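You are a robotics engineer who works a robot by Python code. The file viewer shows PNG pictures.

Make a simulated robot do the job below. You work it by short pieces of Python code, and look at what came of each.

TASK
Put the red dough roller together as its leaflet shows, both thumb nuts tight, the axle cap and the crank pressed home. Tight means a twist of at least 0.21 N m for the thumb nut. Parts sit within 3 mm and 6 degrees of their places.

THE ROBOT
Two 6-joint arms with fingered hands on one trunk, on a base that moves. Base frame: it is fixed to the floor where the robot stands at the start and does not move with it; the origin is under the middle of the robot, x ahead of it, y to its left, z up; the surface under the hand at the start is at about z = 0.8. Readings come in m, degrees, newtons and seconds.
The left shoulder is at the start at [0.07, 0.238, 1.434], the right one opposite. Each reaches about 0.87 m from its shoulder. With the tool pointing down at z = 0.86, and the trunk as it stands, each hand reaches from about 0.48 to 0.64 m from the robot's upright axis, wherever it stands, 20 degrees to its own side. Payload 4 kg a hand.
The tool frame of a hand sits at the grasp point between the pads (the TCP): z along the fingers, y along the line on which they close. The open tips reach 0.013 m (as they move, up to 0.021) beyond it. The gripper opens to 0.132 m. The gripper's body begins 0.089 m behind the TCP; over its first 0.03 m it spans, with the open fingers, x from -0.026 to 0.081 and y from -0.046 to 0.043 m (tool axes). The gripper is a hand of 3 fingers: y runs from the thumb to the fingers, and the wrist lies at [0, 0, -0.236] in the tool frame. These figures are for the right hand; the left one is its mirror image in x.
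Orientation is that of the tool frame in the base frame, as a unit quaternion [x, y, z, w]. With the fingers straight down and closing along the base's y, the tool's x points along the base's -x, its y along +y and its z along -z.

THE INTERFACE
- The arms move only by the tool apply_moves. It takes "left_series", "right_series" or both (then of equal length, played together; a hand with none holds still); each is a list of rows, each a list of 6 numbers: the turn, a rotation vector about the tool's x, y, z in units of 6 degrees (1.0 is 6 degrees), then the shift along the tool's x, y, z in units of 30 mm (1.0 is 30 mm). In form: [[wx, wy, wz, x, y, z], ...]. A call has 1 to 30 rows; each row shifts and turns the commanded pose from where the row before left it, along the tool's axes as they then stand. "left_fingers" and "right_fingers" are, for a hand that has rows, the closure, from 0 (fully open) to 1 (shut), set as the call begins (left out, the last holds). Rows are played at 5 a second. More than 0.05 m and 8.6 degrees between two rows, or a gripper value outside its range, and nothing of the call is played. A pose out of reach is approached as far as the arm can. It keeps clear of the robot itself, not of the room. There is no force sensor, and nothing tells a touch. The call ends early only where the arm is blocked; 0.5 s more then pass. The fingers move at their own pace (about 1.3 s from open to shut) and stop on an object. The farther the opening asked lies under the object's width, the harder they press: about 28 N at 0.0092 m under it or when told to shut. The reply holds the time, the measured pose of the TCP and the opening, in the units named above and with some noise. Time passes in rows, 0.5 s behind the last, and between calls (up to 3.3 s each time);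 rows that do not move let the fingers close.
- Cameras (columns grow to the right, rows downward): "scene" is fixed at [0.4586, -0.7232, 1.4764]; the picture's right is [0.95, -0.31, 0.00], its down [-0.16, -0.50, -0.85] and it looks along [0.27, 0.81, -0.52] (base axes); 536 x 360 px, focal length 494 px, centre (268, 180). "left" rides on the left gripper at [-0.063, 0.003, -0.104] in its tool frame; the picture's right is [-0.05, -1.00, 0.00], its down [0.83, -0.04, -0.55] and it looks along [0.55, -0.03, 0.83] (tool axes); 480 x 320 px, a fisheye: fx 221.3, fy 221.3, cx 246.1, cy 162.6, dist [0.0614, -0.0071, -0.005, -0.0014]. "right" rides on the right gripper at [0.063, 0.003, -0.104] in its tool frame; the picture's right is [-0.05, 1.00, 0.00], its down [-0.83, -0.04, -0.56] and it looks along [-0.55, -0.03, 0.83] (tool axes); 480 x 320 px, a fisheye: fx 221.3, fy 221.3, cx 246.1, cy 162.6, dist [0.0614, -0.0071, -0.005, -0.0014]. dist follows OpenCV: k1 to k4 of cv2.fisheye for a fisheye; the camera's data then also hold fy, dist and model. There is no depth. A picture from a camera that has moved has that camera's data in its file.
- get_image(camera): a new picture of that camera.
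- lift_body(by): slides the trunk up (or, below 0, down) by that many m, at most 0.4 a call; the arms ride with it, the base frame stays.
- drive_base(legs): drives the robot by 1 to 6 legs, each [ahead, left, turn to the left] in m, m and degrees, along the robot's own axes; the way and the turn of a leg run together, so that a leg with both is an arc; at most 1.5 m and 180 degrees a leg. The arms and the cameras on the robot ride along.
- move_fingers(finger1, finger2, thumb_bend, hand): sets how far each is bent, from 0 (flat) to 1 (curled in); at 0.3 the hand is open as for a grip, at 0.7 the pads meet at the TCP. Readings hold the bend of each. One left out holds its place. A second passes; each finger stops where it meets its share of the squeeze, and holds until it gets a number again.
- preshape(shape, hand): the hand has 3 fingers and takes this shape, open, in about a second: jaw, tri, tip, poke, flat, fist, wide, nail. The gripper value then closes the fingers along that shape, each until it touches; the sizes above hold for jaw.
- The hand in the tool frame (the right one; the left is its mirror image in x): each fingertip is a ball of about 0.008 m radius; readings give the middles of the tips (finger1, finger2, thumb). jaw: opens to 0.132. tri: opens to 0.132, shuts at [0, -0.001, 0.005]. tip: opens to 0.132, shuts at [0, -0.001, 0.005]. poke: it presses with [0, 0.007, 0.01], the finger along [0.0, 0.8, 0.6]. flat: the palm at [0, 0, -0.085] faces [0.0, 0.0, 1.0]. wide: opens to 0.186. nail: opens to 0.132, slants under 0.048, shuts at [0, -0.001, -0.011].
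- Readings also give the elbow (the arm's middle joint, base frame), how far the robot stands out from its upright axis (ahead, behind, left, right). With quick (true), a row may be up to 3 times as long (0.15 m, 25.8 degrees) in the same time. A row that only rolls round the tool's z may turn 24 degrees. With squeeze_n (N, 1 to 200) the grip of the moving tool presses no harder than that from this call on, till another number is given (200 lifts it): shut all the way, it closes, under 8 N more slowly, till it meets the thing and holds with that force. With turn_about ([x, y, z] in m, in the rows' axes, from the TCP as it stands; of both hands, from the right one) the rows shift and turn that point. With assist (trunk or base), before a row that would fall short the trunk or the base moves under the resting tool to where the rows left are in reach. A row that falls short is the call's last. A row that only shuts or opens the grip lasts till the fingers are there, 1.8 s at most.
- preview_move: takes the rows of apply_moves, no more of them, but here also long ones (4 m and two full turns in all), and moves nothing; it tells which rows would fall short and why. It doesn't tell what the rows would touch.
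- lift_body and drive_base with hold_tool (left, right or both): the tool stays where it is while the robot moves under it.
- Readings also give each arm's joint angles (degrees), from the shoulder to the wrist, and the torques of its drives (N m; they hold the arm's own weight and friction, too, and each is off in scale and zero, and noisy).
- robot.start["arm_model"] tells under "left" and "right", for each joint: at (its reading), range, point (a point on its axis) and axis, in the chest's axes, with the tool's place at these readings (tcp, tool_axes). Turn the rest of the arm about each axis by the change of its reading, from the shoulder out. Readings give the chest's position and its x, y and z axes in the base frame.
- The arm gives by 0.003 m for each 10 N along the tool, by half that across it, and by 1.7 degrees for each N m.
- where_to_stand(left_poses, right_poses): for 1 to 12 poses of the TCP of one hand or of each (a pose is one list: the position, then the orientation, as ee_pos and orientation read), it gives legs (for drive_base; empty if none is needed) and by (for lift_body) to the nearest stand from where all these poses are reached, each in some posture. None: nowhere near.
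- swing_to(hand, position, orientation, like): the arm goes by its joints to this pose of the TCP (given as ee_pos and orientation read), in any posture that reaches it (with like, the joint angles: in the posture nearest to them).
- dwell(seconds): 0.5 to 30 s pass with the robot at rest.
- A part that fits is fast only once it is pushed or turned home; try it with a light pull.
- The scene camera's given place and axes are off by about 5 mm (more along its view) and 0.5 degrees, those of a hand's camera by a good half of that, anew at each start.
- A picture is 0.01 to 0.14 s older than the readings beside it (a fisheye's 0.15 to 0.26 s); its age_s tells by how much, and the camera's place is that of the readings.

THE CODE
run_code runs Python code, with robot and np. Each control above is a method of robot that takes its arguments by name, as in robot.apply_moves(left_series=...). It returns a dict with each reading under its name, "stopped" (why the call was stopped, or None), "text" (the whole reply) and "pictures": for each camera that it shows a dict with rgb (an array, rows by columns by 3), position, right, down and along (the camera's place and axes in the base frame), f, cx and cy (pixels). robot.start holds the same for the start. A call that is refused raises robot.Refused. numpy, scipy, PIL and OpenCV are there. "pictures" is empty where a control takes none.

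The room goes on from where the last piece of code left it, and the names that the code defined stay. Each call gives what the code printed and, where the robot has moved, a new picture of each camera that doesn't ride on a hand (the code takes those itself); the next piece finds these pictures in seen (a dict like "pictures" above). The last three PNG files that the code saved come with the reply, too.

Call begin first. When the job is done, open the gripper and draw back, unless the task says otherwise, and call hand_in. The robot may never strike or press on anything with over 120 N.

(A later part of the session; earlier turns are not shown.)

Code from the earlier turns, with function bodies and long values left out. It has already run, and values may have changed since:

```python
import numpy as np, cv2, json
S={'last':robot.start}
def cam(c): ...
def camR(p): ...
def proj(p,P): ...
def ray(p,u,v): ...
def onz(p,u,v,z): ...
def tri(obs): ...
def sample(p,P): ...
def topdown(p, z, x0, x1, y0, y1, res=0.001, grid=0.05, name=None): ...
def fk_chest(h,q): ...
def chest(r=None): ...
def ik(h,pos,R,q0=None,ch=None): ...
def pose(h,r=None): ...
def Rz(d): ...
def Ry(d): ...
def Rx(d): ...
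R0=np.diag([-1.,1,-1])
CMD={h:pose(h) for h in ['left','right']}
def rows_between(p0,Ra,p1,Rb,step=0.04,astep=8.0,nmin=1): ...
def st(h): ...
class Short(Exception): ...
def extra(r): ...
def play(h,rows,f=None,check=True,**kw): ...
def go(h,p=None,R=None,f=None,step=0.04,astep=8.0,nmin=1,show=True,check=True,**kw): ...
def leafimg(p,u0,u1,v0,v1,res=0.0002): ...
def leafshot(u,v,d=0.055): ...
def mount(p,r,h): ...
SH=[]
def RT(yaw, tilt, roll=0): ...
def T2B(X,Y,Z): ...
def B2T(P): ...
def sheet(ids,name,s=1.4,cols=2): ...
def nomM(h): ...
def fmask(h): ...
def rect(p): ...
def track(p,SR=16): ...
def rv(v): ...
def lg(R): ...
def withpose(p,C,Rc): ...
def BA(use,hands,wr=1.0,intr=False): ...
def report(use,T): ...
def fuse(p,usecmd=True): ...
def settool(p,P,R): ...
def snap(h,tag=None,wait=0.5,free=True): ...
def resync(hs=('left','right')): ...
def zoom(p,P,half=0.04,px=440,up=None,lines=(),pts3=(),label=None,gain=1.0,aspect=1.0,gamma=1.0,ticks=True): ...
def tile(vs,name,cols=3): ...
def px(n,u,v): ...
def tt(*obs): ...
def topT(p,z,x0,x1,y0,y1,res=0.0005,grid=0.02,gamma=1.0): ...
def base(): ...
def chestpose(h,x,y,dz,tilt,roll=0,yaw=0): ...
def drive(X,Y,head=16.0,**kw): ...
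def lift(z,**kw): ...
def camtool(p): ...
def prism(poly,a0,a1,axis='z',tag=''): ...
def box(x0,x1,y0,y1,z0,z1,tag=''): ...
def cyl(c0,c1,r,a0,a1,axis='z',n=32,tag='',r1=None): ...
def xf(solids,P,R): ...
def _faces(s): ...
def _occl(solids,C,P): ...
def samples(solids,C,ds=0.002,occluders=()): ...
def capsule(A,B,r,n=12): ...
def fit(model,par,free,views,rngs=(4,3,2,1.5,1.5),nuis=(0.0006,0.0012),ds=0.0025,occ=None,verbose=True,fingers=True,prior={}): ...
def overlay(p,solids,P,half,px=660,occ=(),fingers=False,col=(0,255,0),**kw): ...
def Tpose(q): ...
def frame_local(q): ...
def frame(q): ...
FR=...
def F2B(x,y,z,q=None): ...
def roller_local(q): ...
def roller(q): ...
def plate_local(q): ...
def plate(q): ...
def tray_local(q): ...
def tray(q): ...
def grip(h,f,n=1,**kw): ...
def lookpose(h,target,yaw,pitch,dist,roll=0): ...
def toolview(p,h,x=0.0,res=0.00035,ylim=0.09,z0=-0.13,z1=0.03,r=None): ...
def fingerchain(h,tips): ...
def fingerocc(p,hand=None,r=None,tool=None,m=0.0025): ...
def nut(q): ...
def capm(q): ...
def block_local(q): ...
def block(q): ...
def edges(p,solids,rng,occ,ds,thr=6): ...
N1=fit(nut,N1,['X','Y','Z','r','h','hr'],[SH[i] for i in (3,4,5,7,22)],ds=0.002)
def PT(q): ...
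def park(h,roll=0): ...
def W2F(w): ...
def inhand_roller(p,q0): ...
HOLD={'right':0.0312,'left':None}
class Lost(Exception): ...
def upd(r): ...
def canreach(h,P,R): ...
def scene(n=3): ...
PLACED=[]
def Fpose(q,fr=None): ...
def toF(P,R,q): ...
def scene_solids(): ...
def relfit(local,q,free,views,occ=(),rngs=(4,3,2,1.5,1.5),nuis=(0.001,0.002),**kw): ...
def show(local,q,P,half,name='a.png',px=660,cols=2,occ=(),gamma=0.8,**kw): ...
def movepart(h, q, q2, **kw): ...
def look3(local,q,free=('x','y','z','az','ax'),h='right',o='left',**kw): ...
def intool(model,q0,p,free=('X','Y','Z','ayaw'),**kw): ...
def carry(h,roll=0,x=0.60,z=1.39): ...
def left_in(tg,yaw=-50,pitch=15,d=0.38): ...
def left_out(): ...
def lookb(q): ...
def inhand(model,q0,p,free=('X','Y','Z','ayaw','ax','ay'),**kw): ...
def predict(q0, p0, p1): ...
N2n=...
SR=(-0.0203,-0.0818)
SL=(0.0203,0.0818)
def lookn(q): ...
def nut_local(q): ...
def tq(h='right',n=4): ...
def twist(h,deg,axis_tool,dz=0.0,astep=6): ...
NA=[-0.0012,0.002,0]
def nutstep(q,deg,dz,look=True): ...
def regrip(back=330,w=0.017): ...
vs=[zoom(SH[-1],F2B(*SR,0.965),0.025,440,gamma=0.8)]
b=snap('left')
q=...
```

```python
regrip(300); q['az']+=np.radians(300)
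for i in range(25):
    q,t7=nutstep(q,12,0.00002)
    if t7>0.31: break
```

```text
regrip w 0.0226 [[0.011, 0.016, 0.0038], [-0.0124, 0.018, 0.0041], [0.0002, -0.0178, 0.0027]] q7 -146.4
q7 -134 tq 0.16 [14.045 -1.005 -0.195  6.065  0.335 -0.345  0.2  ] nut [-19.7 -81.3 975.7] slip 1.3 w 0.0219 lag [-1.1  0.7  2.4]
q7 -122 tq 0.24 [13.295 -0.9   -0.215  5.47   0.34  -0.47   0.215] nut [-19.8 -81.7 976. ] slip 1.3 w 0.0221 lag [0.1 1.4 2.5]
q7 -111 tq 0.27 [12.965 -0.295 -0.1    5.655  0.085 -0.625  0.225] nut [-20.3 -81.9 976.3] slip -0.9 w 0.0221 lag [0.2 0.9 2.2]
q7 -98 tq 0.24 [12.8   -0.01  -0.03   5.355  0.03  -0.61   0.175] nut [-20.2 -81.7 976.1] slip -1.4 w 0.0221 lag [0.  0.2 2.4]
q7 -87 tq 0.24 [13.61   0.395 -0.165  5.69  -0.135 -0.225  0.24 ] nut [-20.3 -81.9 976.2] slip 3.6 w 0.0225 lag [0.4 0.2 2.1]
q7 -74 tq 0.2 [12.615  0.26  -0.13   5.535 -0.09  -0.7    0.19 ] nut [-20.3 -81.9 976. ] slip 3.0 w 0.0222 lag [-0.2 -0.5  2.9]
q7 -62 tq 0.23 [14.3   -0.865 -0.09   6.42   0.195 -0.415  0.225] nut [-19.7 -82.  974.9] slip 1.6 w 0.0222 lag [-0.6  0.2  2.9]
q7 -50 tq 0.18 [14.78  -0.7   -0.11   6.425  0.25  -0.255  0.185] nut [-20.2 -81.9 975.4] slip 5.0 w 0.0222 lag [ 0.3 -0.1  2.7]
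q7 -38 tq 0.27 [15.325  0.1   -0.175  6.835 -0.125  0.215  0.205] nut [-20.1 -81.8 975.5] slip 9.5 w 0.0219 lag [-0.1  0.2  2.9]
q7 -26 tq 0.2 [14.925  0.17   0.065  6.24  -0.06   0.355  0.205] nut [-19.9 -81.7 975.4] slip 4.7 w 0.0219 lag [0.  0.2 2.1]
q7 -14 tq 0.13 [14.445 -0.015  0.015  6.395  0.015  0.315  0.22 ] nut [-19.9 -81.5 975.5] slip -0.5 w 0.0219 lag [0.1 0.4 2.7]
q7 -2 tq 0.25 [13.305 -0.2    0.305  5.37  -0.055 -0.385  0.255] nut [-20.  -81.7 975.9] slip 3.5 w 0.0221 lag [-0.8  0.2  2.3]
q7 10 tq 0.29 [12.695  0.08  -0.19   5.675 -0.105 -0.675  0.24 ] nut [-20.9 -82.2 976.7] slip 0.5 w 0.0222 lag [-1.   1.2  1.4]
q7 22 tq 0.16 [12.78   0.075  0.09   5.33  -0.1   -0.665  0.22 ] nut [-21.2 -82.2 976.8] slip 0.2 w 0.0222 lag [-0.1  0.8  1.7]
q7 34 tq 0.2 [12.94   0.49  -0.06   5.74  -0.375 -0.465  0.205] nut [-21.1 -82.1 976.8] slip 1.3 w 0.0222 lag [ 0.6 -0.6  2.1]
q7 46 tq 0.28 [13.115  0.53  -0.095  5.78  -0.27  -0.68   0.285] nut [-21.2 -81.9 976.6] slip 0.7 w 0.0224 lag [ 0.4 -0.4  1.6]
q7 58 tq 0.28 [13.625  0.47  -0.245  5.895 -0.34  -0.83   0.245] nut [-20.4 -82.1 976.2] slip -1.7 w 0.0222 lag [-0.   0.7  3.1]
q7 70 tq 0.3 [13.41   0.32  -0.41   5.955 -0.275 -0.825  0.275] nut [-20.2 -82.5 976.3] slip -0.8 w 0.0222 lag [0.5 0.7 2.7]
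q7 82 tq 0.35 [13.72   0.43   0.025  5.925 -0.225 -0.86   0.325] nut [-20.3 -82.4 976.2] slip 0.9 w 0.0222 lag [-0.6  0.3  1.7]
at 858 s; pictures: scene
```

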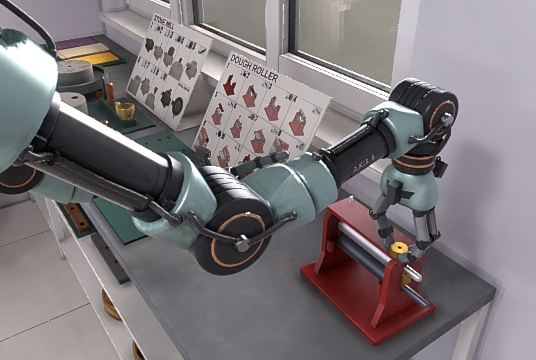

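```python
for i in range(10):
    q,t7=nutstep(q,8,0.0); t=tq(n=4)[6]; print('   avg',t)
    if t>0.51: break
```

```text
q7 90 tq 0.32 [13.77   0.285  0.095  5.775 -0.19  -0.835  0.33 ] nut [-20.4 -82.5 976.2] slip 0.3 w 0.0222 lag [0.2 0.2 2.1]
   avg 0.325
q7 98 tq 0.34 [13.53   0.255 -0.09   5.785 -0.245 -0.82   0.34 ] nut [-20.6 -82.7 976.4] slip 3.5 w 0.0229 lag [0.5 0.2 1.8]
   avg 0.373
q7 105 tq 0.42 [13.42  -0.31   0.13   5.515  0.075 -0.78   0.365] nut [-20.4 -82.8 976.3] slip 2.6 w 0.0229 lag [-0.1  0.5  1.5]
   avg 0.335
q7 113 tq 0.43 [13.025 -0.13   0.175  6.05  -0.04  -1.165  0.39 ] nut [-19.7 -82.5 976.7] slip -0.3 w 0.023 lag [-0.1  0.6  2.1]
   avg 0.405
q7 122 tq 0.4 [12.435 -0.73  -0.02   5.43   0.125 -1.555  0.325] nut [-19.9 -82.4 976.5] slip 0.2 w 0.0228 lag [1.  0.2 1.5]
   avg 0.33
q7 129 tq 0.37 [12.215 -0.855 -0.3    5.205  0.265 -1.82   0.43 ] nut [-20.1 -81.9 976.5] slip 5.0 w 0.0223 lag [ 1.5 -1.2  2.1]
   avg 0.398
q7 137 tq 0.45 [12.46  -0.865 -0.095  5.17   0.14  -1.705  0.41 ] nut [-20.3 -82.3 976.8] slip 7.3 w 0.0218 lag [ 1.4 -1.   2.3]
   avg 0.385
q7 145 tq 0.47 [12.28  -1.525 -0.185  4.91   0.465 -1.45   0.425] nut [-20.3 -83.  977.6] slip 5.3 w 0.0215 lag [ 1.5 -1.7  1.8]
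   avg 0.43
q7 153 tq 0.45 [11.79  -1.09  -0.16   4.735  0.285 -1.445  0.435] nut [-20.5 -83.1 977.6] slip 3.9 w 0.0218 lag [ 1.4 -0.6  1.7]
   avg 0.432
q7 161 tq 0.41 [12.49  -0.915 -0.325  4.855  0.28  -1.45   0.38 ] nut [-20.7 -82.7 977. ] slip 7.6 w 0.0218 lag [ 0.6 -2.2  2.2]
   avg 0.432
at 896 s; pictures: scene
```

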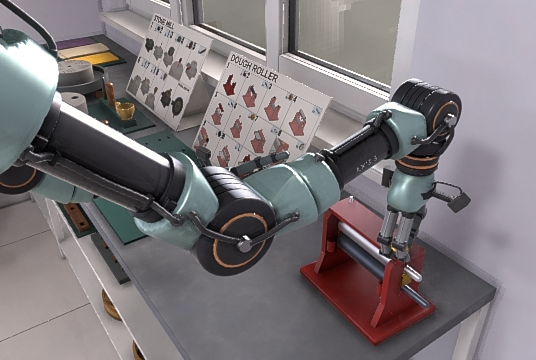

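```python
HOLD['right']=None; grip('right',W2F(0.042),2); print('free',tq(n=6))
for k in range(2): twist('right',-90,NA,astep=8)
twist('right',5,NA); print('free after + turn',tq(n=6))
a=snap('right'); b=snap('left',wait=0); s=scene(); S['fo']=fingerocc(a)+fingerocc(b)
best=[]
for az in np.radians([0,10,20]):
    best.append(relfit(nut_local,dict(q,x=SR[0],y=SR[1],z=0.976,az=az),['x','y','z','az'],[a,b,s],occ=S['fo'],ds=0.001,prior={'az':0.2},rngs=(2.5,1.5,1.2)))
show(nut_local,best[-1],F2B(*SR,0.97),0.03,occ=S['fo'])
Pf,Rf=Tpose(FR); y=Rf.T@CMD['right'][1][:,1]; print('tool y dir',np.degrees(np.arctan2(y[1],y[0])))
```

```text
free [14.225  0.288  0.047  6.157 -0.127  0.007  0.185]
free after + turn [14.107 -0.018  0.035  5.968 -0.11  -0.028  0.195]
x=-19.90(0.10) y=-81.35(0.15) z=975.43(0.15) az=8.68(0.67)
n [791, 2595, 2893] med|r| [0.27, 0.22, 0.17] nuis mm [[-0.8, -0.6, 0.2], [-1.6, 3.3, 0.2], [-0.3, -1.5, -0.3]]
x=-19.85(0.09) y=-81.50(0.14) z=975.48(0.15) az=13.11(0.72)
n [807, 2588, 2890] med|r| [0.26, 0.22, 0.17] nuis mm [[-0.8, -0.8, 0.3], [-1.5, 3.3, 0.2], [-0.3, -1.5, -0.4]]
x=-20.16(0.10) y=-81.57(0.14) z=975.68(0.15) az=29.73(0.84)
n [762, 2608, 2886] med|r| [0.25, 0.23, 0.17] nuis mm [[-0.7, -1.1, 0.2], [-1.5, 3.3, 0.2], [-0.3, -1.5, -0.4]]
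tool y dir 14.050959855801642
at 911 s; pictures: scene, a.png
```

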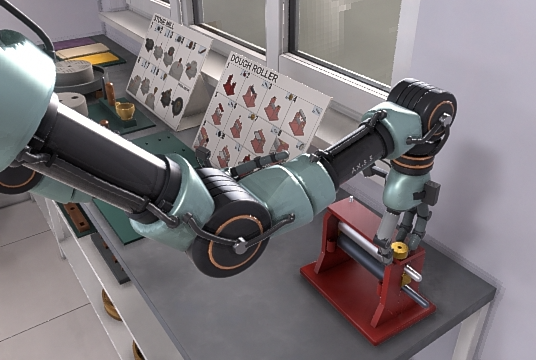

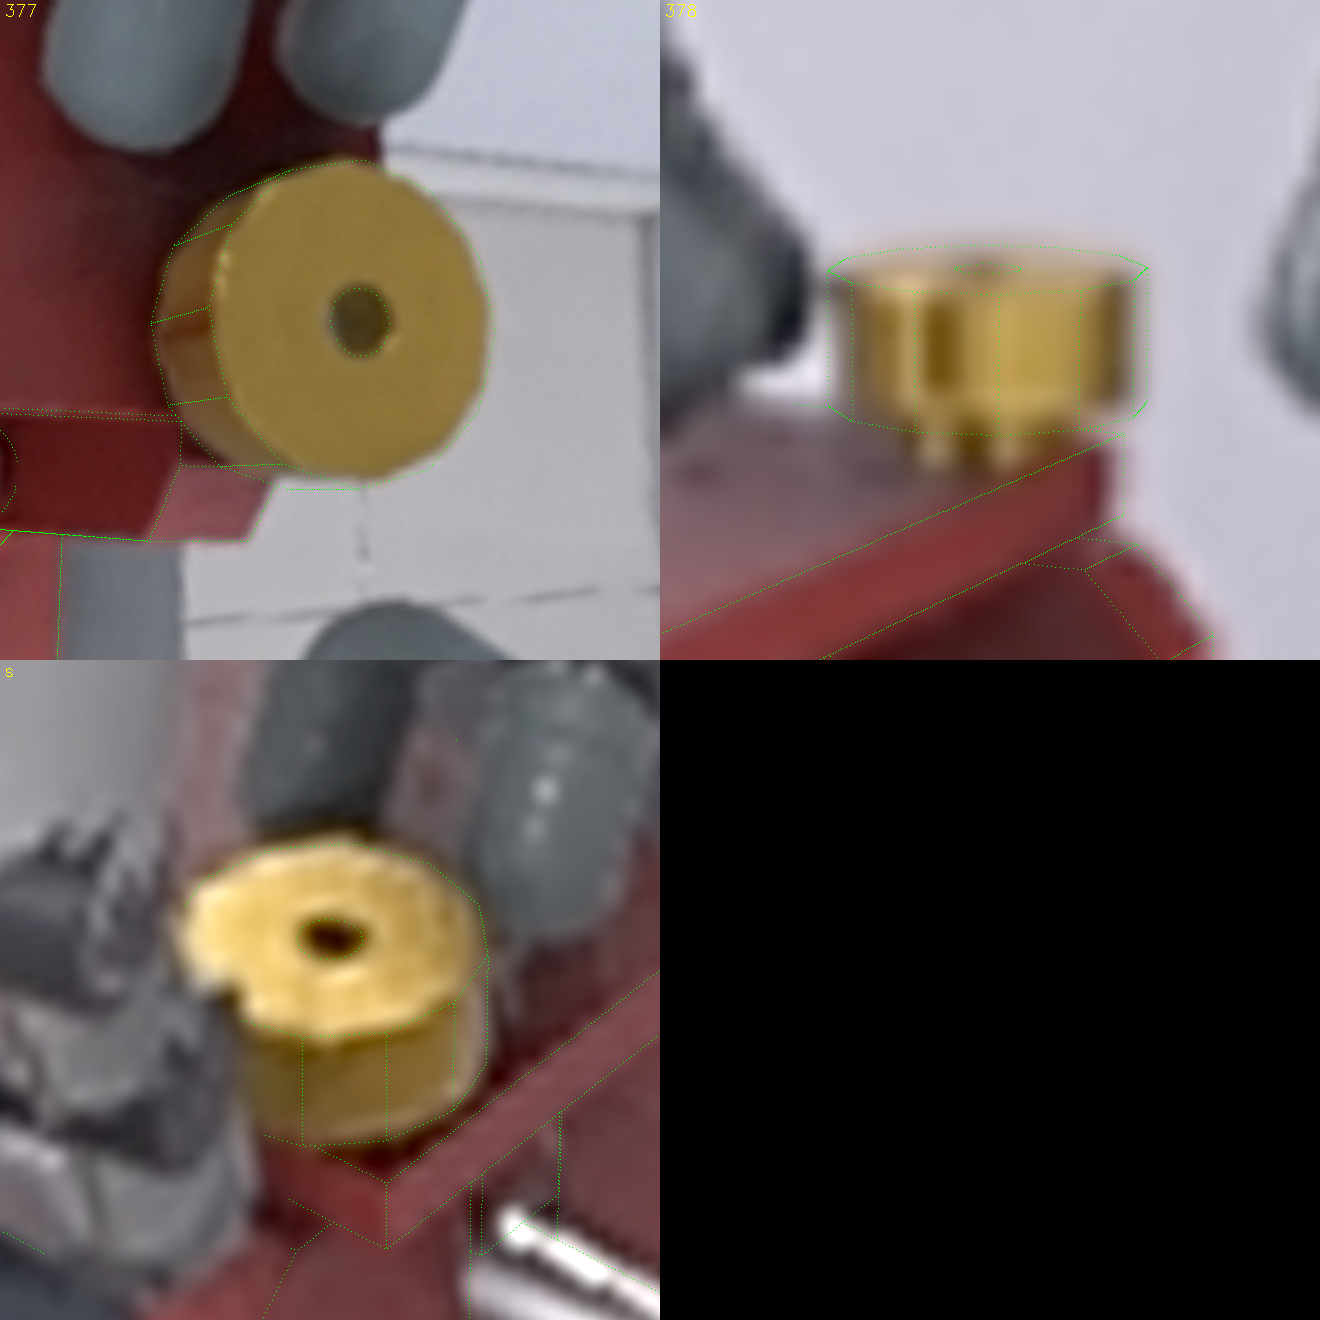

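```python
q=dict(best[-1])
r=grip('right',1.0,4); HOLD['right']=r['right_gripper_width']; print(r['right_gripper_width'],r['right_fingertips'],tq(n=4))
for i in range(10):
    q,t7=nutstep(q,6,0.0); t=tq(n=4)[6]; print('   avg',t,S['last']['right_fingertips'])
    if t>0.50: break
```

```text
0.0186 [[0.0121, 0.0173, 0.0049], [-0.0124, 0.0208, 0.0049], [0.0, -0.0156, 0.004]] [15.285  2.1   -0.172  7.145 -0.835 -0.38   0.185]
q7 -8 tq 0.36 [15.625  2.8   -0.235  7.25  -1.01  -0.135  0.335] nut [-19.9 -81.6 976. ] slip 1.4 w 0.0185 lag [-1.6  1.4  1.8]
   avg 0.255 [[0.0117, 0.0161, 0.0047], [-0.0124, 0.0208, 0.0049], [0.0, -0.0151, 0.0031]]
q7 -1 tq 0.35 [15.645  3.315  0.08   6.99  -1.27  -0.35   0.38 ] nut [-20.  -81.7 976. ] slip 3.0 w 0.0181 lag [-1.9  1.6  2.4]
   avg 0.358 [[0.0122, 0.0156, 0.0044], [-0.0124, 0.0208, 0.0049], [0.0, -0.0151, 0.0031]]
q7 4 tq 0.43 [14.75   3.38  -0.095  6.74  -1.385 -0.895  0.42 ] nut [-20.1 -81.6 976. ] slip 3.0 w 0.0178 lag [-1.5  1.7  2. ]
   avg 0.44 [[0.0122, 0.0142, 0.0035], [-0.0124, 0.0208, 0.0049], [0.0, -0.0151, 0.0031]]
q7 10 tq 0.53 [14.545  4.17  -0.145  6.22  -1.64  -0.76   0.54 ] nut [-20.2 -81.6 975.9] slip 5.7 w 0.0177 lag [-1.1  2.5  1.2]
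   avg 0.502 [[0.0122, 0.0142, 0.0035], [-0.0124, 0.0208, 0.0049], [-0.0002, -0.0149, 0.0038]]
at 930 s; pictures: scene
```

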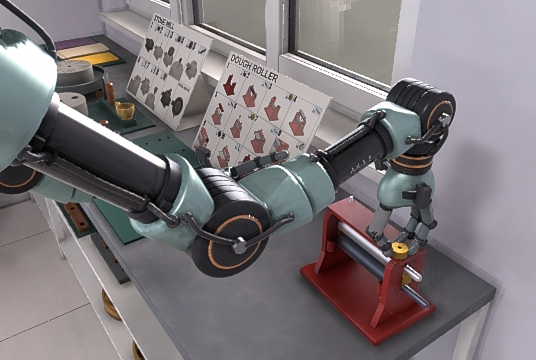

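```python
q,t7=nutstep(q,4,0.0); print(tq(n=6))
HOLD['right']=None; grip('right',W2F(0.045),2)
go('right',CMD['right'][0]+[0,0,0.035],step=0.01)
PLACED.append((nut_local,dict(q,x=SR[0],y=SR[1],z=0.9755,ax=0,ay=0)))
a=snap('right'); b=snap('left'); s=scene()
def refit_frame(views,free=('X','Y','ayaw'),nuis=(0.001,0.002),occ=(),**kw):
    def model(fr): return frame(fr)+[s for f,q in PLACED for s in xf(f(q),*Fpose(q,fr))]
    return fit(model,FR,list(free),views,nuis=nuis,occ=list(occ),**kw)
_=refit_frame([s],nuis=(1e-5,1e-5),occ=fingerocc(a),ds=0.003); print(FR['X'],FR['Y'],np.degrees(FR['ayaw']))
left_out()
go('right',CMD['right'][0]+[0,0,0.03],RT(16,15,90),show=False); park('right',30)
drive(-0.04,0.715,16); lift(1.335)
Pb=PT(N1); v=[]
for dP,R in [((0.02,0.0,0.11),RT(16,15,0)),((0.01,0,0.11),RT(16,15,100)),((0.03,0,0.11),RT(16,22,170))]:
    go('right',Pb+T2B(*dP),R,show=False); v.append(snap('right'))
sheet([p['id'] for p in v],'b.png')
tile([zoom(p,Pb-[0,0,0.008],0.022,440,gamma=0.7) for p in v],'a.png',3)
```

```text
q7 14 tq 0.53 [14.465  4.11  -0.185  6.025 -1.68  -0.76   0.49 ] nut [-20.2 -81.6 975.9] slip -0.4 w 0.0178 lag [-1.8  2.9  1.5]
[14.233  4.127 -0.14   6.453 -1.677 -0.73   0.502]
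right t=937.3 pos [ 0.8428 -0.2049  1.0099] err mm [-1.7  0.3  1. ] rot err [ 0.01 -0.15 -0.14] w 0.0452 q [39.1, 1.0, 0.0, 72.5, 0.6, -111.3, 15.0]
X=785.71(0.10) Y=-338.13(0.11) ayaw=-1.13(0.07)
n [1119] med|r| [0.2] nuis mm [[0.0, 0.0, 0.0]]
0.7863075539169302 -0.3377314932223477 -1.0699110425945841
left t=942.5 pos [0.6634 0.2931 1.1726] err mm [-1.8  1.2  2.4] rot err [-0.3  -0.14  0.07] w 0.1319 q [18.7, 17.3, 0.0, 127.7, 16.3, -102.5, 101.0]
right t=945.8 pos [ 0.8099 -0.2482  1.173 ] err mm [-2.1  0.3  3.7] rot err [-0.25 -0.11  0.05] w 0.0452 q [18.9, 15.1, 0.0, 127.6, 14.0, -103.2, -50.9]
[]
base T [-0.0371  0.7133  0.    ] 16.2 stands [0.596, 0.268, 0.393, 0.384] t 951.4
[] [-0.2181, 0.678, 1.3348]
at 962 s; pictures: scene, b.png, a.png
```

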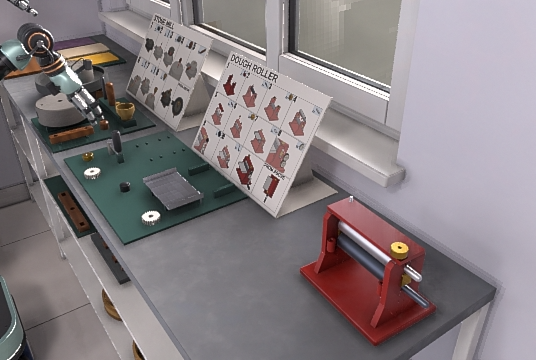

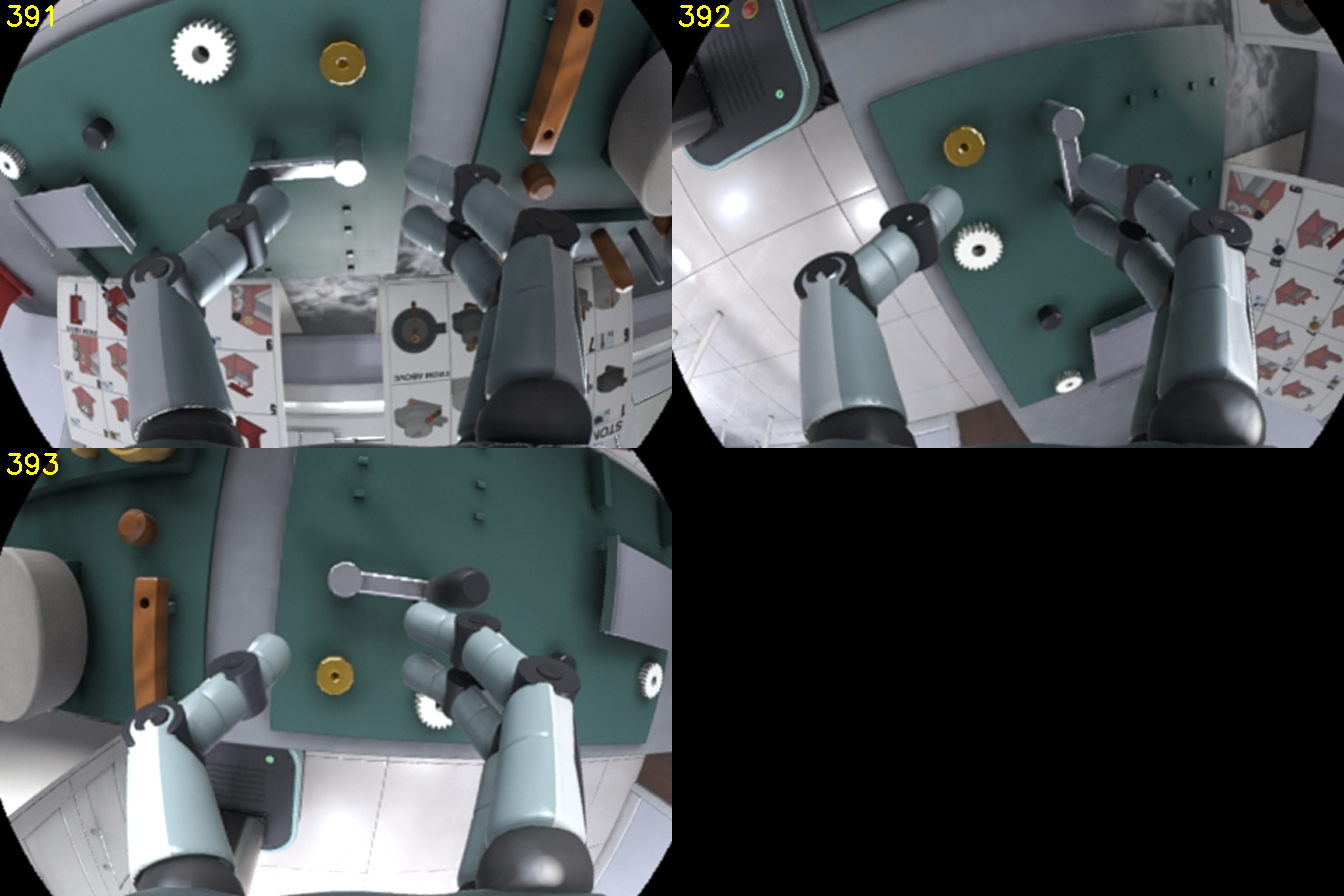

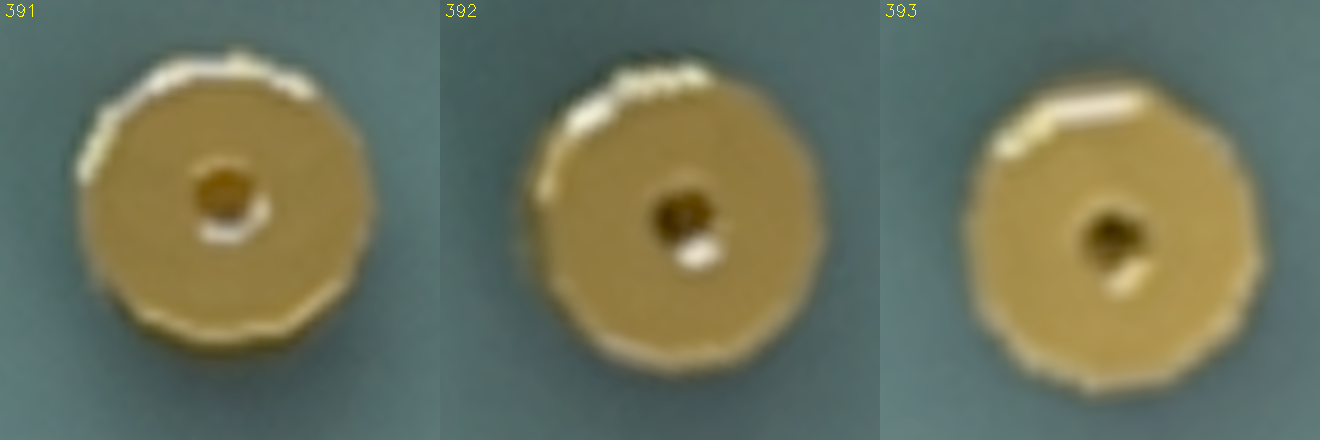

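```python
go('right',Pb+T2B(0,0,0.10),RT(16,12,80),show=False); go('right',Pb+T2B(0,0,0.09),RT(16,5,0),show=False)
go('right',Pb+[0,0,0.035],RT(16,0,0),f=W2F(0.040),step=0.015,show=False); v.append(snap('right'))
c_=[fit(nut,dict(N2n,X=N1['X'],Y=N1['Y'],ayaw=np.radians(a0)),['X','Y','Z','ayaw'],v,ds=0.001,rngs=(3,2,1.5,1.2),prior={'ayaw':0.2}) for a0 in (-10,0,10)]
tile([overlay(p,nut(c_[0]),Pb-[0,0,0.008],0.022,440,gamma=0.7) for p in S['fitviews']],'a.png',3)
```

```text
X=496.26(0.34) Y=464.48(0.33) Z=824.42(0.56) ayaw=-5.79(0.59)
n [172, 172, 186, 168] med|r| [0.25, 0.25, 0.27, 0.28] nuis mm [[0.3, 0.2, 0.2], [-0.1, -0.4, 0.0], [0.2, 0.7, 0.1], [-0.4, -0.4, -0.3]]
X=496.24(0.34) Y=464.52(0.33) Z=824.43(0.55) ayaw=-3.53(0.53)
n [192, 172, 194, 187] med|r| [0.2, 0.24, 0.29, 0.23] nuis mm [[0.3, 0.2, 0.2], [-0.1, -0.4, 0.0], [0.2, 0.6, 0.1], [-0.4, -0.4, -0.3]]
X=496.39(0.34) Y=464.41(0.33) Z=823.96(0.60) ayaw=9.63(0.66)
n [172, 174, 172, 158] med|r| [0.36, 0.36, 0.29, 0.39] nuis mm [[0.2, 0.1, 0.3], [-0.0, -0.4, 0.1], [0.3, 0.6, -0.0], [-0.4, -0.4, -0.3]]
at 969 s; pictures: scene, a.png
```

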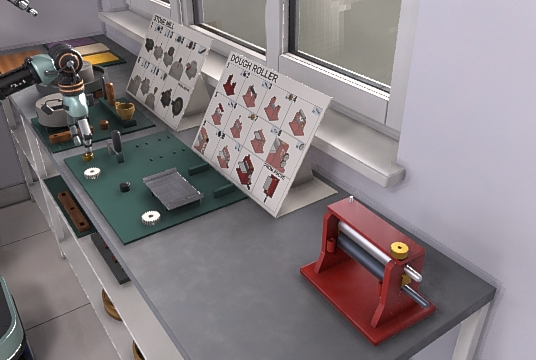

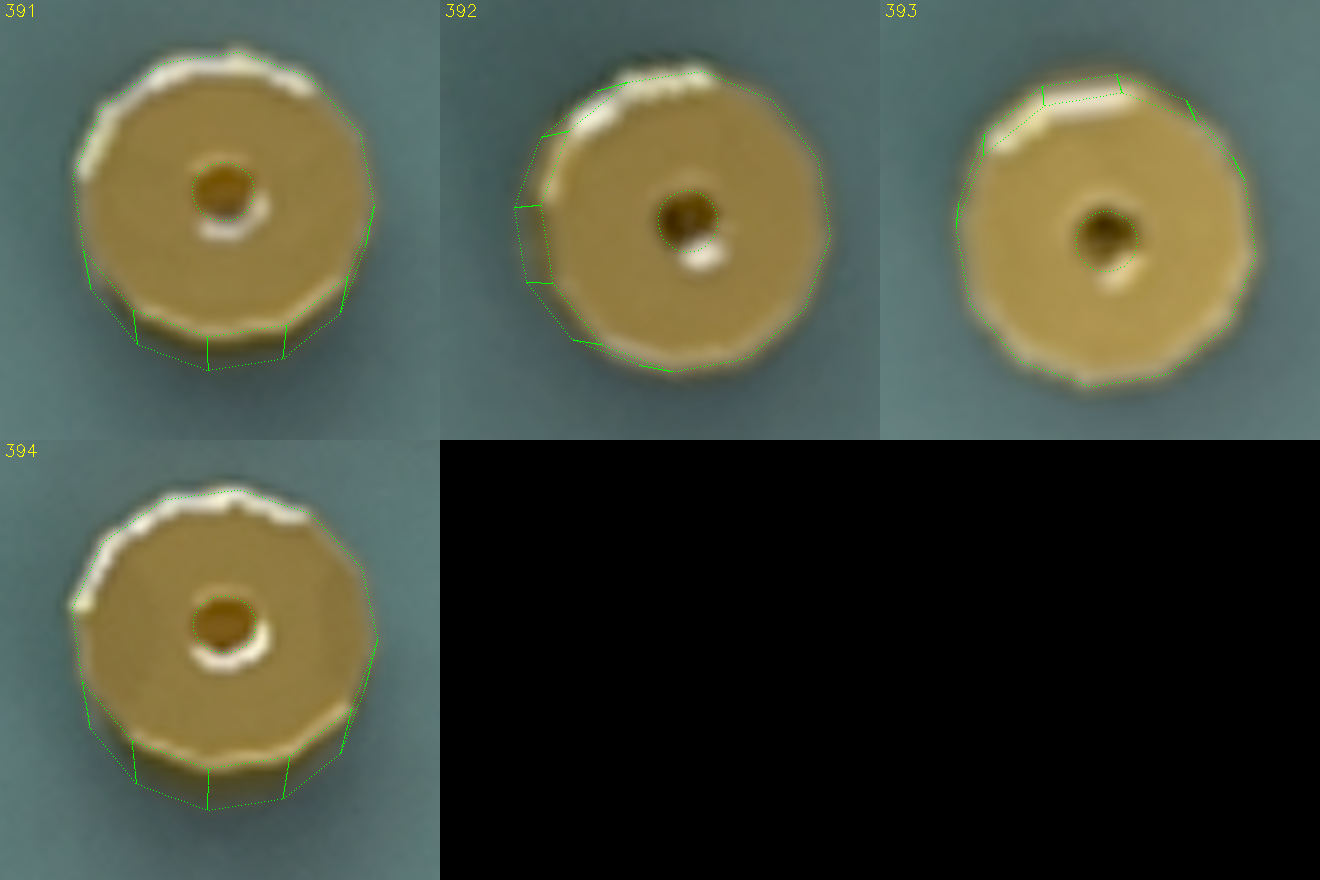

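```python
N1m=dict(c_[0],ayaw=np.radians(-5)); Pq,Rq=Tpose(N1m); GP=Pq+[0,0,-0.0003]; GR=Rq@Rz(15)@R0
go('right',GP+[0,0,0.02],GR,show=False); go('right',GP,GR,step=0.006); b=snap('right')
kw=dict(ds=0.001,prior={'Z':0.0007,'ax':0.03,'ay':0.03,'ayaw':0.1},rngs=(4,3,2,1.5))
inhand(nut,N1m,b,**kw)
r=grip('right',W2F(0.017),3); c=snap('right',free=False); qq=inhand(nut,N1m,c,**kw); HOLD['right']=r['right_gripper_width']
go('right',GP+[0,0,0.02],GR,step=0.005); d=snap('right'); qq=inhand(nut,dict(qq,Z=qq['Z']+0.02),d,**kw)
go('right',GP+[0,0,0.095],GR,step=0.012,show=False)
go('right',GP+T2B(0.03,0,0.112),GR,step=0.012,show=False)
carry('right',-70,z=1.385)
drive(0.174,-0.01,16)
a=snap('right'); q1=predict(qq,d,a); q1=inhand(nut,q1,a,**kw)
tg=F2B(*SL,0.97); left_in(tg,-52,12,0.38)
q=toF(*Tpose(dict(q1,ax=0,ay=0)),q1)
q=movepart('right',q,dict(q,x=SL[0],y=SL[1],z=0.998),step=0.01)
q=movepart('right',q,dict(q,z=0.987),step=0.005)
q=lookn(q)
show(nut_local,q,F2B(*SL,0.97),0.035,occ=S['fo'])
```

```text
right t=970.8 pos [0.3579 0.5774 0.824 ] err mm [-1.2  0.3 -0.1] rot err [ 0.06  0.25 -0.18] w 0.0401 q [20.8, 2.5, 0.0, 77.5, 2.5, -98.2, -99.3]
in tool [-1.  -1.5 -0.1] angles [-6.08  0.39 -0.94] w 0.0401 [[0.0124, 0.028, 0.0057], [-0.0121, 0.0277, 0.0058], [-0.0004, -0.0287, 0.0041]]
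in tool [-1.1  2.  -0.3] angles [-5.49 -0.42 -0.76] w 0.0218 [[0.012, 0.016, 0.004], [-0.0117, 0.0171, 0.0038], [0.0002, -0.0181, 0.0029]]
right t=974.8 pos [0.3607 0.5753 0.8441] err mm [ 1.6 -1.8 -0. ] rot err [ 0.11  0.02 -0.29] w 0.0217 q [21.3, 2.9, 0.0, 80.3, 2.9, -101.5, -99.2]
in tool [-1.1  1.9 -0.3] angles [-7.08 -0.23 -1.59] w 0.0217 [[0.012, 0.016, 0.004], [-0.0117, 0.0171, 0.0038], [0.0002, -0.0181, 0.0029]]
right t=980.2 pos [0.4267 0.6075 0.9605] err mm [1.4 0.8 0.7] rot err [-0.41 -0.07  0.15] w 0.021 q [39.3, 1.0, 0.0, 73.0, 0.5, -112.0, -160.8]
[] [-0.2182, 0.6784, 1.3837]
[]
base T [ 0.1679 -0.0286  0.    ] 16.0 stands [0.665, 0.267, 0.394, 0.329] t 985.7
in tool [-1.1  1.3  0.1] angles [55.91 -0.29 -0.64] w 0.021 [[0.012, 0.016, 0.004], [-0.0117, 0.0171, 0.0038], [-0.0001, -0.0193, 0.0037]]
left t=990.4 pos [0.6896 0.1652 1.0324] err mm [ 1.5 -1.1  0.3] rot err [-0.2   0.07 -0.07] w 0.1319 q [12.7, -3.5, 0.0, 57.8, 115.7, -76.9, -30.9]
right t=991.8 pos [ 0.8482 -0.04    0.9984] err mm [ 0.3 -0.4  0. ] rot err [-0.02  0.05 -0.06] w 0.021 q [45.9, 0.0, 0.0, 59.4, -0.2, -105.1, -160.2]
right t=993.2 pos [ 0.8478 -0.0422  0.9893] err mm [-0.1 -2.6  1.9] rot err [-0.02  0.05 -0.06] w 0.021 q [45.5, 0.0, 0.0, 58.2, -0.2, -103.4, -160.2]
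w 0.0209 lag mm (base) [-0.6 -1.8  1.8]
x=20.31(0.16) y=82.28(0.22) z=989.36(0.29) az=56.76(1.52) ax=-0.46(0.92) ay=-0.04(0.72)
n [398, 1953, 2163] med|r| [0.13, 0.28, 0.18] nuis mm [[1.0, 2.6, -0.9], [-1.0, 0.6, 0.4], [-0.2, -1.1, 0.0]]
at 994 s; pictures: scene, a.png
```

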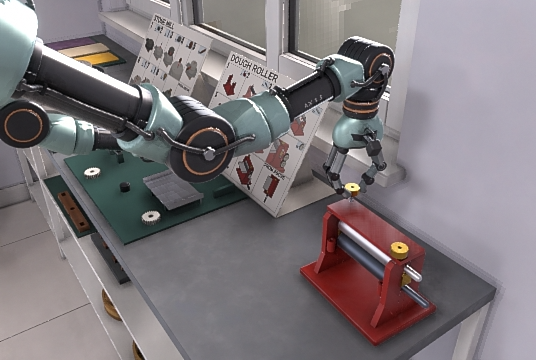

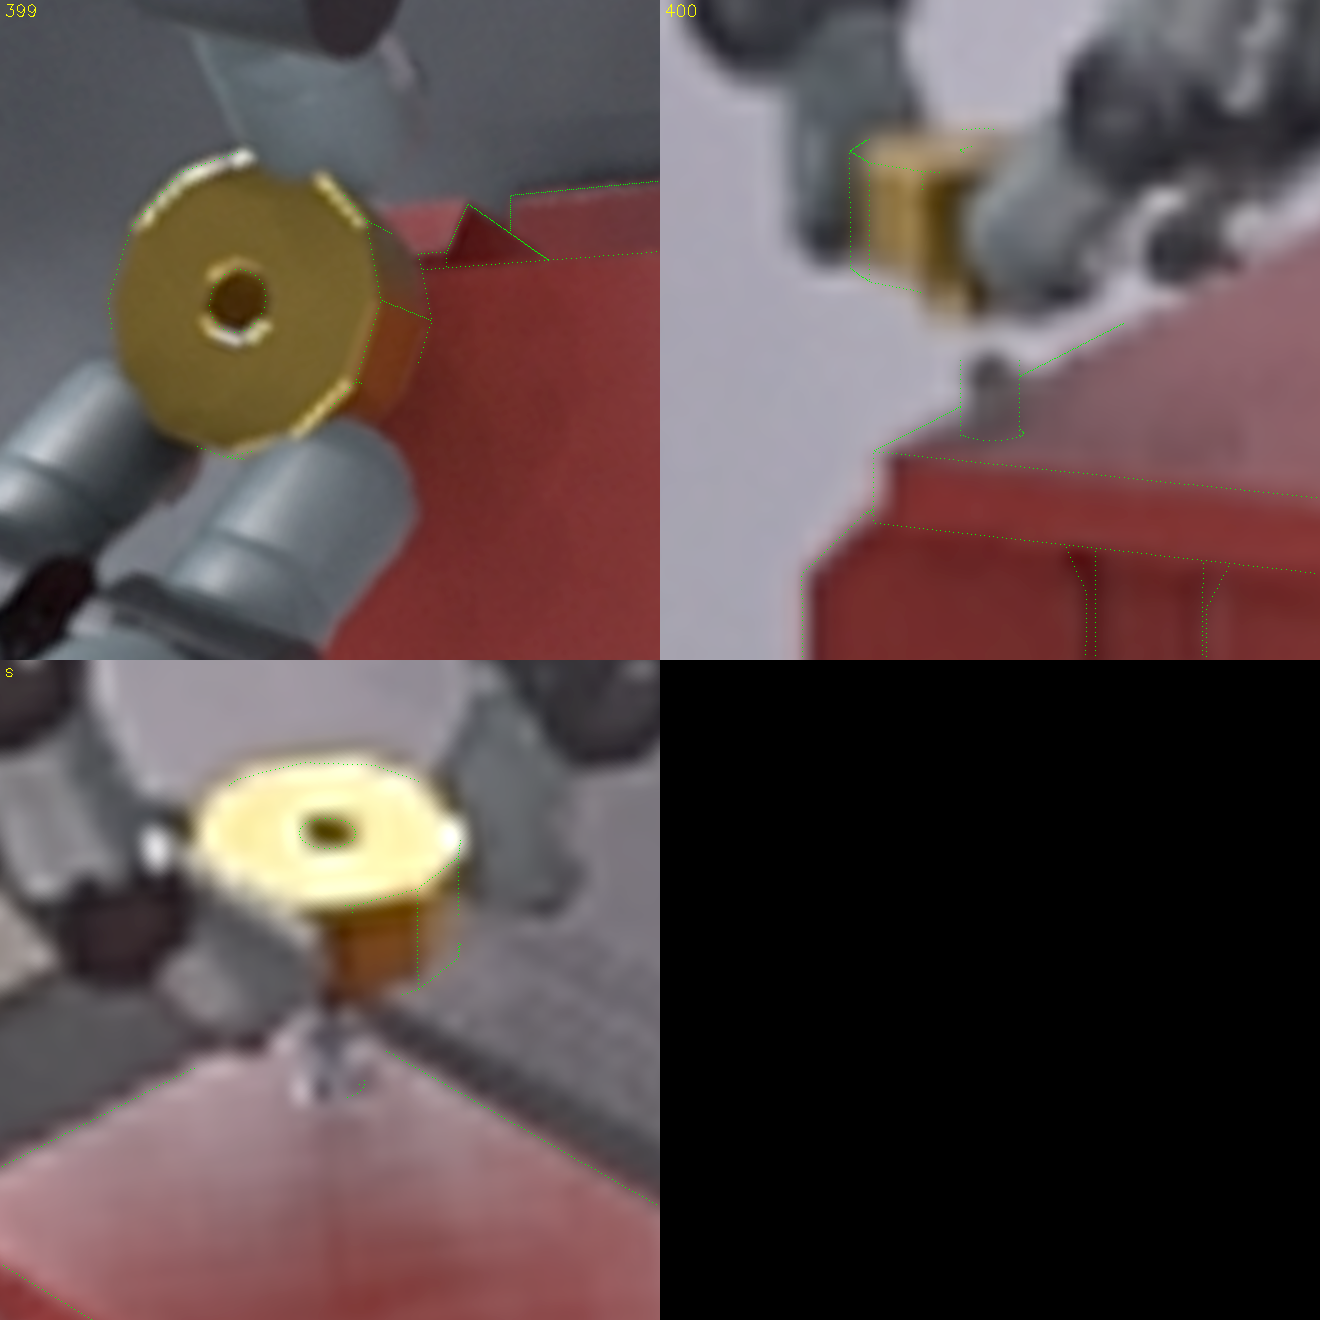

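```python
print(tq())
q.update(ax=0,ay=0)
q=movepart('right',q,dict(q,x=SL[0]+0.0004,y=SL[1]+0.0004,z=0.9865),step=0.0015); q=lookn(q); q.update(ax=0,ay=0)
q=movepart('right',q,dict(q,x=SL[0]+0.0004,y=SL[1]+0.0004,z=0.9825),step=0.001); q=lookn(q); print(tq())
go('right',CMD['right'][0]-[0,0,0.002],nmin=2); q=lookn(q); print(tq())
```

```text
[15.847 -0.028 -0.113  6.047 -0.112 -0.042  0.198]
right t=996.4 pos [ 0.8477 -0.0408  0.9865] err mm [-0.6 -1.3  2. ] rot err [-0.02  0.05 -0.06] w 0.0212 q [45.5, 0.1, 0.0, 57.6, -0.1, -103.0, -160.2]
w 0.0212 lag mm (base) [-0.1 -1.4  1.8]
x=20.25(0.16) y=82.15(0.22) z=987.32(0.29) az=56.46(1.25) ax=-0.43(0.92) ay=0.14(0.75)
n [392, 1935, 2170] med|r| [0.14, 0.3, 0.18] nuis mm [[0.7, 2.1, -0.6], [-0.8, 0.5, 0.2], [-0.3, -1.3, 0.0]]
right t=998.1 pos [ 0.8489 -0.0391  0.9798] err mm [0.1 0.3 0.1] rot err [0.14 0.21 0.1 ] w 0.0215 q [45.7, 0.0, 0.0, 56.3, -0.1, -101.9, -160.2]
w 0.0215 lag mm (base) [-0.4  0.3 -0.2]
x=20.62(0.16) y=82.49(0.22) z=981.40(0.29) az=56.20(1.23) ax=-0.48(0.90) ay=0.78(0.73)
n [387, 1886, 2161] med|r| [0.15, 0.33, 0.18] nuis mm [[0.9, 0.8, 0.3], [-0.9, 0.5, 0.0], [-0.4, -1.3, 0.0]]
[16.998 -0.132 -0.215  6.72  -0.092  0.538  0.222]
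right t=1001.4 pos [ 0.8486 -0.0402  0.9784] err mm [-0.2 -0.8  0.7] rot err [0.14 0.21 0.1 ] w 0.0215 q [45.8, 0.1, 0.0, 55.7, -0.1, -101.5, -160.2]
w 0.0215 lag mm (base) [-1.1 -1.1  0.6]
x=20.40(0.15) y=82.01(0.23) z=979.78(0.30) az=56.20(1.12) ax=-0.63(0.87) ay=0.44(0.70)
n [383, 1863, 2149] med|r| [0.12, 0.34, 0.18] nuis mm [[1.5, 1.9, -0.0], [-0.5, 0.3, -0.2], [-0.4, -1.1, 0.1]]
[17.11  -0.08  -0.227  7.045 -0.202  0.958  0.195]
at 1004 s; pictures: scene
```

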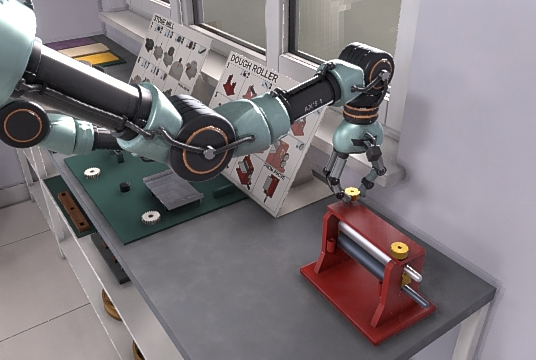

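```python
go('right',CMD['right'][0]+T2B(-0.0006,0,-0.002),nmin=2); q=lookn(q); print(tq())
NA=[-0.0011,0.0016,0]
for i in range(11):
    q,t7=nutstep(q,29.5,0.0001)
    if t7>0.33: break
```

```text
right t=1004.7 pos [ 0.8483 -0.0403  0.978 ] err mm [ 0.1 -0.8  2.3] rot err [ 0.22 -0.03  0.02] w 0.0214 q [45.5, 0.1, 0.0, 56.2, -0.1, -101.4, -160.2]
w 0.0214 lag mm (base) [ 0.1 -0.2  2.4]
x=20.45(0.16) y=81.94(0.23) z=979.88(0.30) az=55.34(1.16) ax=-0.82(0.88) ay=0.47(0.70)
n [388, 1876, 2158] med|r| [0.13, 0.32, 0.18] nuis mm [[0.7, 1.2, -0.1], [-0.6, 0.4, -0.2], [-0.4, -1.1, 0.1]]
[15.222  0.228 -0.16   5.652 -0.227  0.56   0.185]
q7 -131 tq 0.23 [14.715  0.285 -0.055  5.61  -0.19   0.525  0.235] nut [ 20.7  82.1 979.7] slip 1.9 w 0.0214 lag [ 0.1 -0.6  1.7]
q7 -101 tq 0.2 [14.64   0.33   0.15   5.69  -0.255  0.52   0.235] nut [ 20.3  82.3 979.6] slip 0.7 w 0.0214 lag [-0.3 -0.6  2.8]
q7 -72 tq 0.25 [13.83   0.135 -0.24   5.185 -0.22  -0.165  0.25 ] nut [ 21.   81.5 978.4] slip -0.7 w 0.0214 lag [ 0.2 -0.1  1.9]
q7 -42 tq 0.25 [12.81  -0.325  0.01   4.81  -0.07  -0.55   0.26 ] nut [ 20.9  82.2 979.4] slip 1.0 w 0.0213 lag [-0.6 -0.8  2.4]
q7 -12 tq 0.28 [12.685 -0.31  -0.185  4.75  -0.09  -0.565  0.225] nut [ 20.6  81.9 979.3] slip -0.4 w 0.0214 lag [ 0.6 -0.9  1.7]
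q7 17 tq 0.22 [12.47  -0.545 -0.07   4.755 -0.025 -0.69   0.265] nut [ 20.   82.  979.3] slip 2.2 w 0.0219 lag [ 0.4 -1.3  1.4]
q7 46 tq 0.26 [14.23  -1.815 -0.13   5.465  0.465 -0.36   0.2  ] nut [ 20.2  82.  979.3] slip -0.5 w 0.0212 lag [-0.1 -1.8  2.3]
q7 76 tq 0.23 [13.475 -1.765 -0.04   4.87   0.445 -0.385  0.235] nut [ 20.6  82.1 979.2] slip -1.1 w 0.0214 lag [-0.1 -1.9  2.3]
q7 105 tq 0.25 [15.075 -1.225  0.065  5.915  0.26   0.22   0.205] nut [ 20.7  82.3 979.3] slip 1.4 w 0.0215 lag [-0.6 -2.   2.3]
q7 135 tq 0.23 [14.67  -1.325 -0.15   5.48   0.34   0.385  0.245] nut [ 20.9  82.4 979.4] slip -1.8 w 0.0218 lag [-0.4 -1.4  2.6]
q7 164 tq 0.23 [14.155 -1.815 -0.34   5.31   0.475  0.03   0.21 ] nut [ 21.   82.8 978.9] slip -0.7 w 0.0218 lag [-1.5 -1.7  1.4]
at 1033 s; pictures: scene
```

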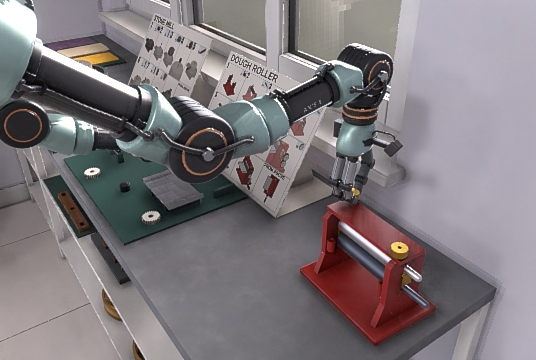

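```python
go('right',CMD['right'][0]+[0,0,0.0035],nmin=3,show=False); q,t7=nutstep(q,0,0)
assert q['z']<0.980
go('right',CMD['right'][0]-[0,0,0.0025],nmin=2,show=False); print(tq(n=2))
done=False
for k in range(3):
    regrip(330); q['az']+=np.radians(330)
    for i in range(6):
        q,t7=nutstep(q,55 if k<2 else 30,0.00015 if k<2 else 0.0001)
        if t7>0.31: done=True; break
    if done: break
```

```text
q7 164 tq 0.22 [18.125 -1.205 -0.38   7.58   0.26   0.08   0.21 ] nut [ 21.1  82.8 978.7] slip -1.6 w 0.0216 lag [-0.7 -1.1 -0. ]
[16.63  -0.99  -0.05   6.625  0.18   0.525  0.22 ]
regrip w 0.0216 [[0.0119, 0.0178, 0.0045], [-0.0118, 0.0193, 0.0031], [-0.0007, -0.0178, 0.0036]] q7 -165.8
q7 -111 tq 0.21 [14.065 -1.205 -0.12   5.905  0.05  -1.06   0.23 ] nut [ 20.6  82.3 978.7] slip 1.3 w 0.0211 lag [ 1.6 -0.7  1.2]
q7 -56 tq 0.18 [14.83  -2.25  -0.135  5.66   0.55  -0.63   0.215] nut [ 20.5  81.9 978.5] slip -0.1 w 0.0212 lag [ 0.5 -1.6  0.8]
q7 -1 tq 0.22 [16.36  -1.83  -0.055  6.455  0.585  0.38   0.225] nut [ 20.3  81.9 978.5] slip 1.1 w 0.0214 lag [-0.4 -2.9  1.9]
q7 54 tq 0.28 [16.885 -0.64  -0.145  7.26   0.03   0.355  0.185] nut [ 20.2  82.2 978.7] slip 1.2 w 0.0214 lag [-1.5 -2.1  1.4]
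q7 109 tq 0.23 [16.63   0.81   0.03   6.97  -0.51   0.1    0.215] nut [ 21.   82.5 979. ] slip 1.3 w 0.0213 lag [-0.5 -0.4  1.3]
q7 164 tq 0.21 [16.435  1.85  -0.12   6.725 -0.79  -0.285  0.215] nut [ 20.6  82.8 978.1] slip 1.4 w 0.0213 lag [0.4 0.3 2.4]
regrip w 0.0221 [[0.0124, 0.0167, 0.0039], [-0.0121, 0.0184, 0.0038], [-0.0001, -0.0189, 0.0034]] q7 -166.0
q7 -111 tq 0.18 [14.525 -0.85  -0.185  5.335  0.18  -0.585  0.235] nut [ 20.3  82.2 978.1] slip -1.5 w 0.0222 lag [ 0.5 -1.2  2.8]
q7 -56 tq 0.17 [15.845 -1.965  0.115  6.39   0.445 -0.015  0.23 ] nut [ 20.9  81.8 976.8] slip -0.9 w 0.021 lag [-0.6 -0.9  2.2]
q7 -1 tq 0.22 [15.785 -0.91  -0.11   6.27   0.185  0.135  0.225] nut [ 20.4  82.1 977.5] slip 3.5 w 0.021 lag [-0.1 -1.5  2.7]
q7 54 tq 0.24 [17.285 -0.805 -0.005  7.115  0.06   0.34   0.19 ] nut [ 20.2  82.  977.5] slip -0.4 w 0.0217 lag [-0.6 -1.   2.9]
q7 109 tq 0.26 [16.15   0.825  0.035  6.615 -0.43  -0.11   0.205] nut [ 20.9  82.  977.6] slip -1.6 w 0.0215 lag [-0.2 -0.6  3.3]
q7 164 tq 0.15 [15.095 -0.48   0.03   6.145 -0.01  -0.575  0.23 ] nut [ 21.1  83.  976.5] slip -3.7 w 0.0206 lag [-0.5 -0.4  3. ]
regrip w 0.0223 [[0.0122, 0.0159, 0.0044], [-0.0117, 0.0173, 0.0038], [0.0007, -0.0181, 0.0023]] q7 -166.0
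q7 -136 tq 0.19 [16.92  -0.405 -0.03   6.53   0.11   0.27   0.23 ] nut [ 21.3  83.3 976. ] slip 5.2 w 0.0213 lag [ 0.4 -0.6  3.1]
q7 -106 tq 0.19 [17.595 -0.52   0.09   7.08   0.18   0.465  0.215] nut [ 22.5  84.  975.1] slip 2.1 w 0.0208 lag [ 0.  -0.9  3.7]
q7 -76 tq 0.2 [15.88  -1.56   0.005  6.105  0.455 -0.2    0.23 ] nut [ 25.1  83.8 973. ] slip 0.7 w 0.0204 lag [ 0.2 -0.8  3.6]
q7 -46 tq 0.23 [15.815 -1.655 -0.01   6.35   0.46  -0.21   0.21 ] nut [ 23.9  86.1 977.1] slip -0.1 w 0.0205 lag [ 0.7 -1.1  4.1]
q7 -16 tq 0.23 [16.435 -1.925  0.065  6.785  0.73   0.095  0.23 ] nut [ 23.2  85.1 977.2] slip -4.1 w 0.0205 lag [ 0.7 -0.4  3.9]
q7 14 tq 0.22 [17.075 -0.93  -0.11   7.14   0.165  0.265  0.19 ] nut [ 22.2  84.3 975.1] slip 1.0 w 0.0205 lag [ 0.  -1.4  3.5]
at 1130 s; pictures: scene
```

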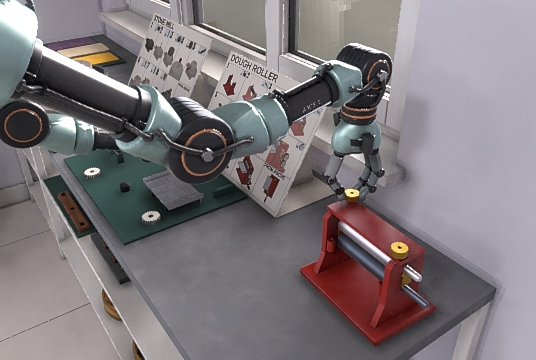

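```python
q.update(x=SL[0],y=SL[1],z=0.9765)
for i in range(5):
    q,t7=nutstep(dict(q,x=SL[0],y=SL[1],z=0.9765),30,0.00005)
    if t7>0.31: break
show(nut_local,q,F2B(*SL,0.97),0.035,occ=S['fo']); print(S['last']['right_fingertips'],pose('right')[0])
```

```text
q7 44 tq 0.21 [17.175 -0.745 -0.105  7.165  0.16   0.375  0.18 ] nut [ 20.1  81.8 976.8] slip 1.1 w 0.0205 lag [ 0.4 -1.4  3.6]
q7 74 tq 0.28 [16.55  -1.595 -0.035  6.905  0.32   0.01   0.235] nut [ 20.4  82.1 976.6] slip 1.3 w 0.0205 lag [-0.3 -1.   3.6]
q7 104 tq 0.22 [17.4   -0.85  -0.255  7.175  0.13   0.43   0.185] nut [ 21.   82.1 976.7] slip -1.7 w 0.0205 lag [ 0.1 -1.1  3.9]
q7 134 tq 0.21 [17.55  -0.7   -0.255  6.855  0.005  0.36   0.175] nut [ 20.8  82.3 976.9] slip -2.7 w 0.0205 lag [-0.7 -0.2  3.3]
q7 164 tq 0.17 [17.805 -1.01  -0.12   7.215  0.24   0.445  0.195] nut [ 20.7  82.6 976.2] slip 2.6 w 0.0205 lag [-0.1 -0.5  3.9]
[[0.0126, 0.0174, 0.0044], [-0.0116, 0.0182, 0.0044], [-0.0004, -0.0183, 0.0035]] [ 0.8489 -0.0388  0.9769]
at 1142 s; pictures: scene, a.png
```

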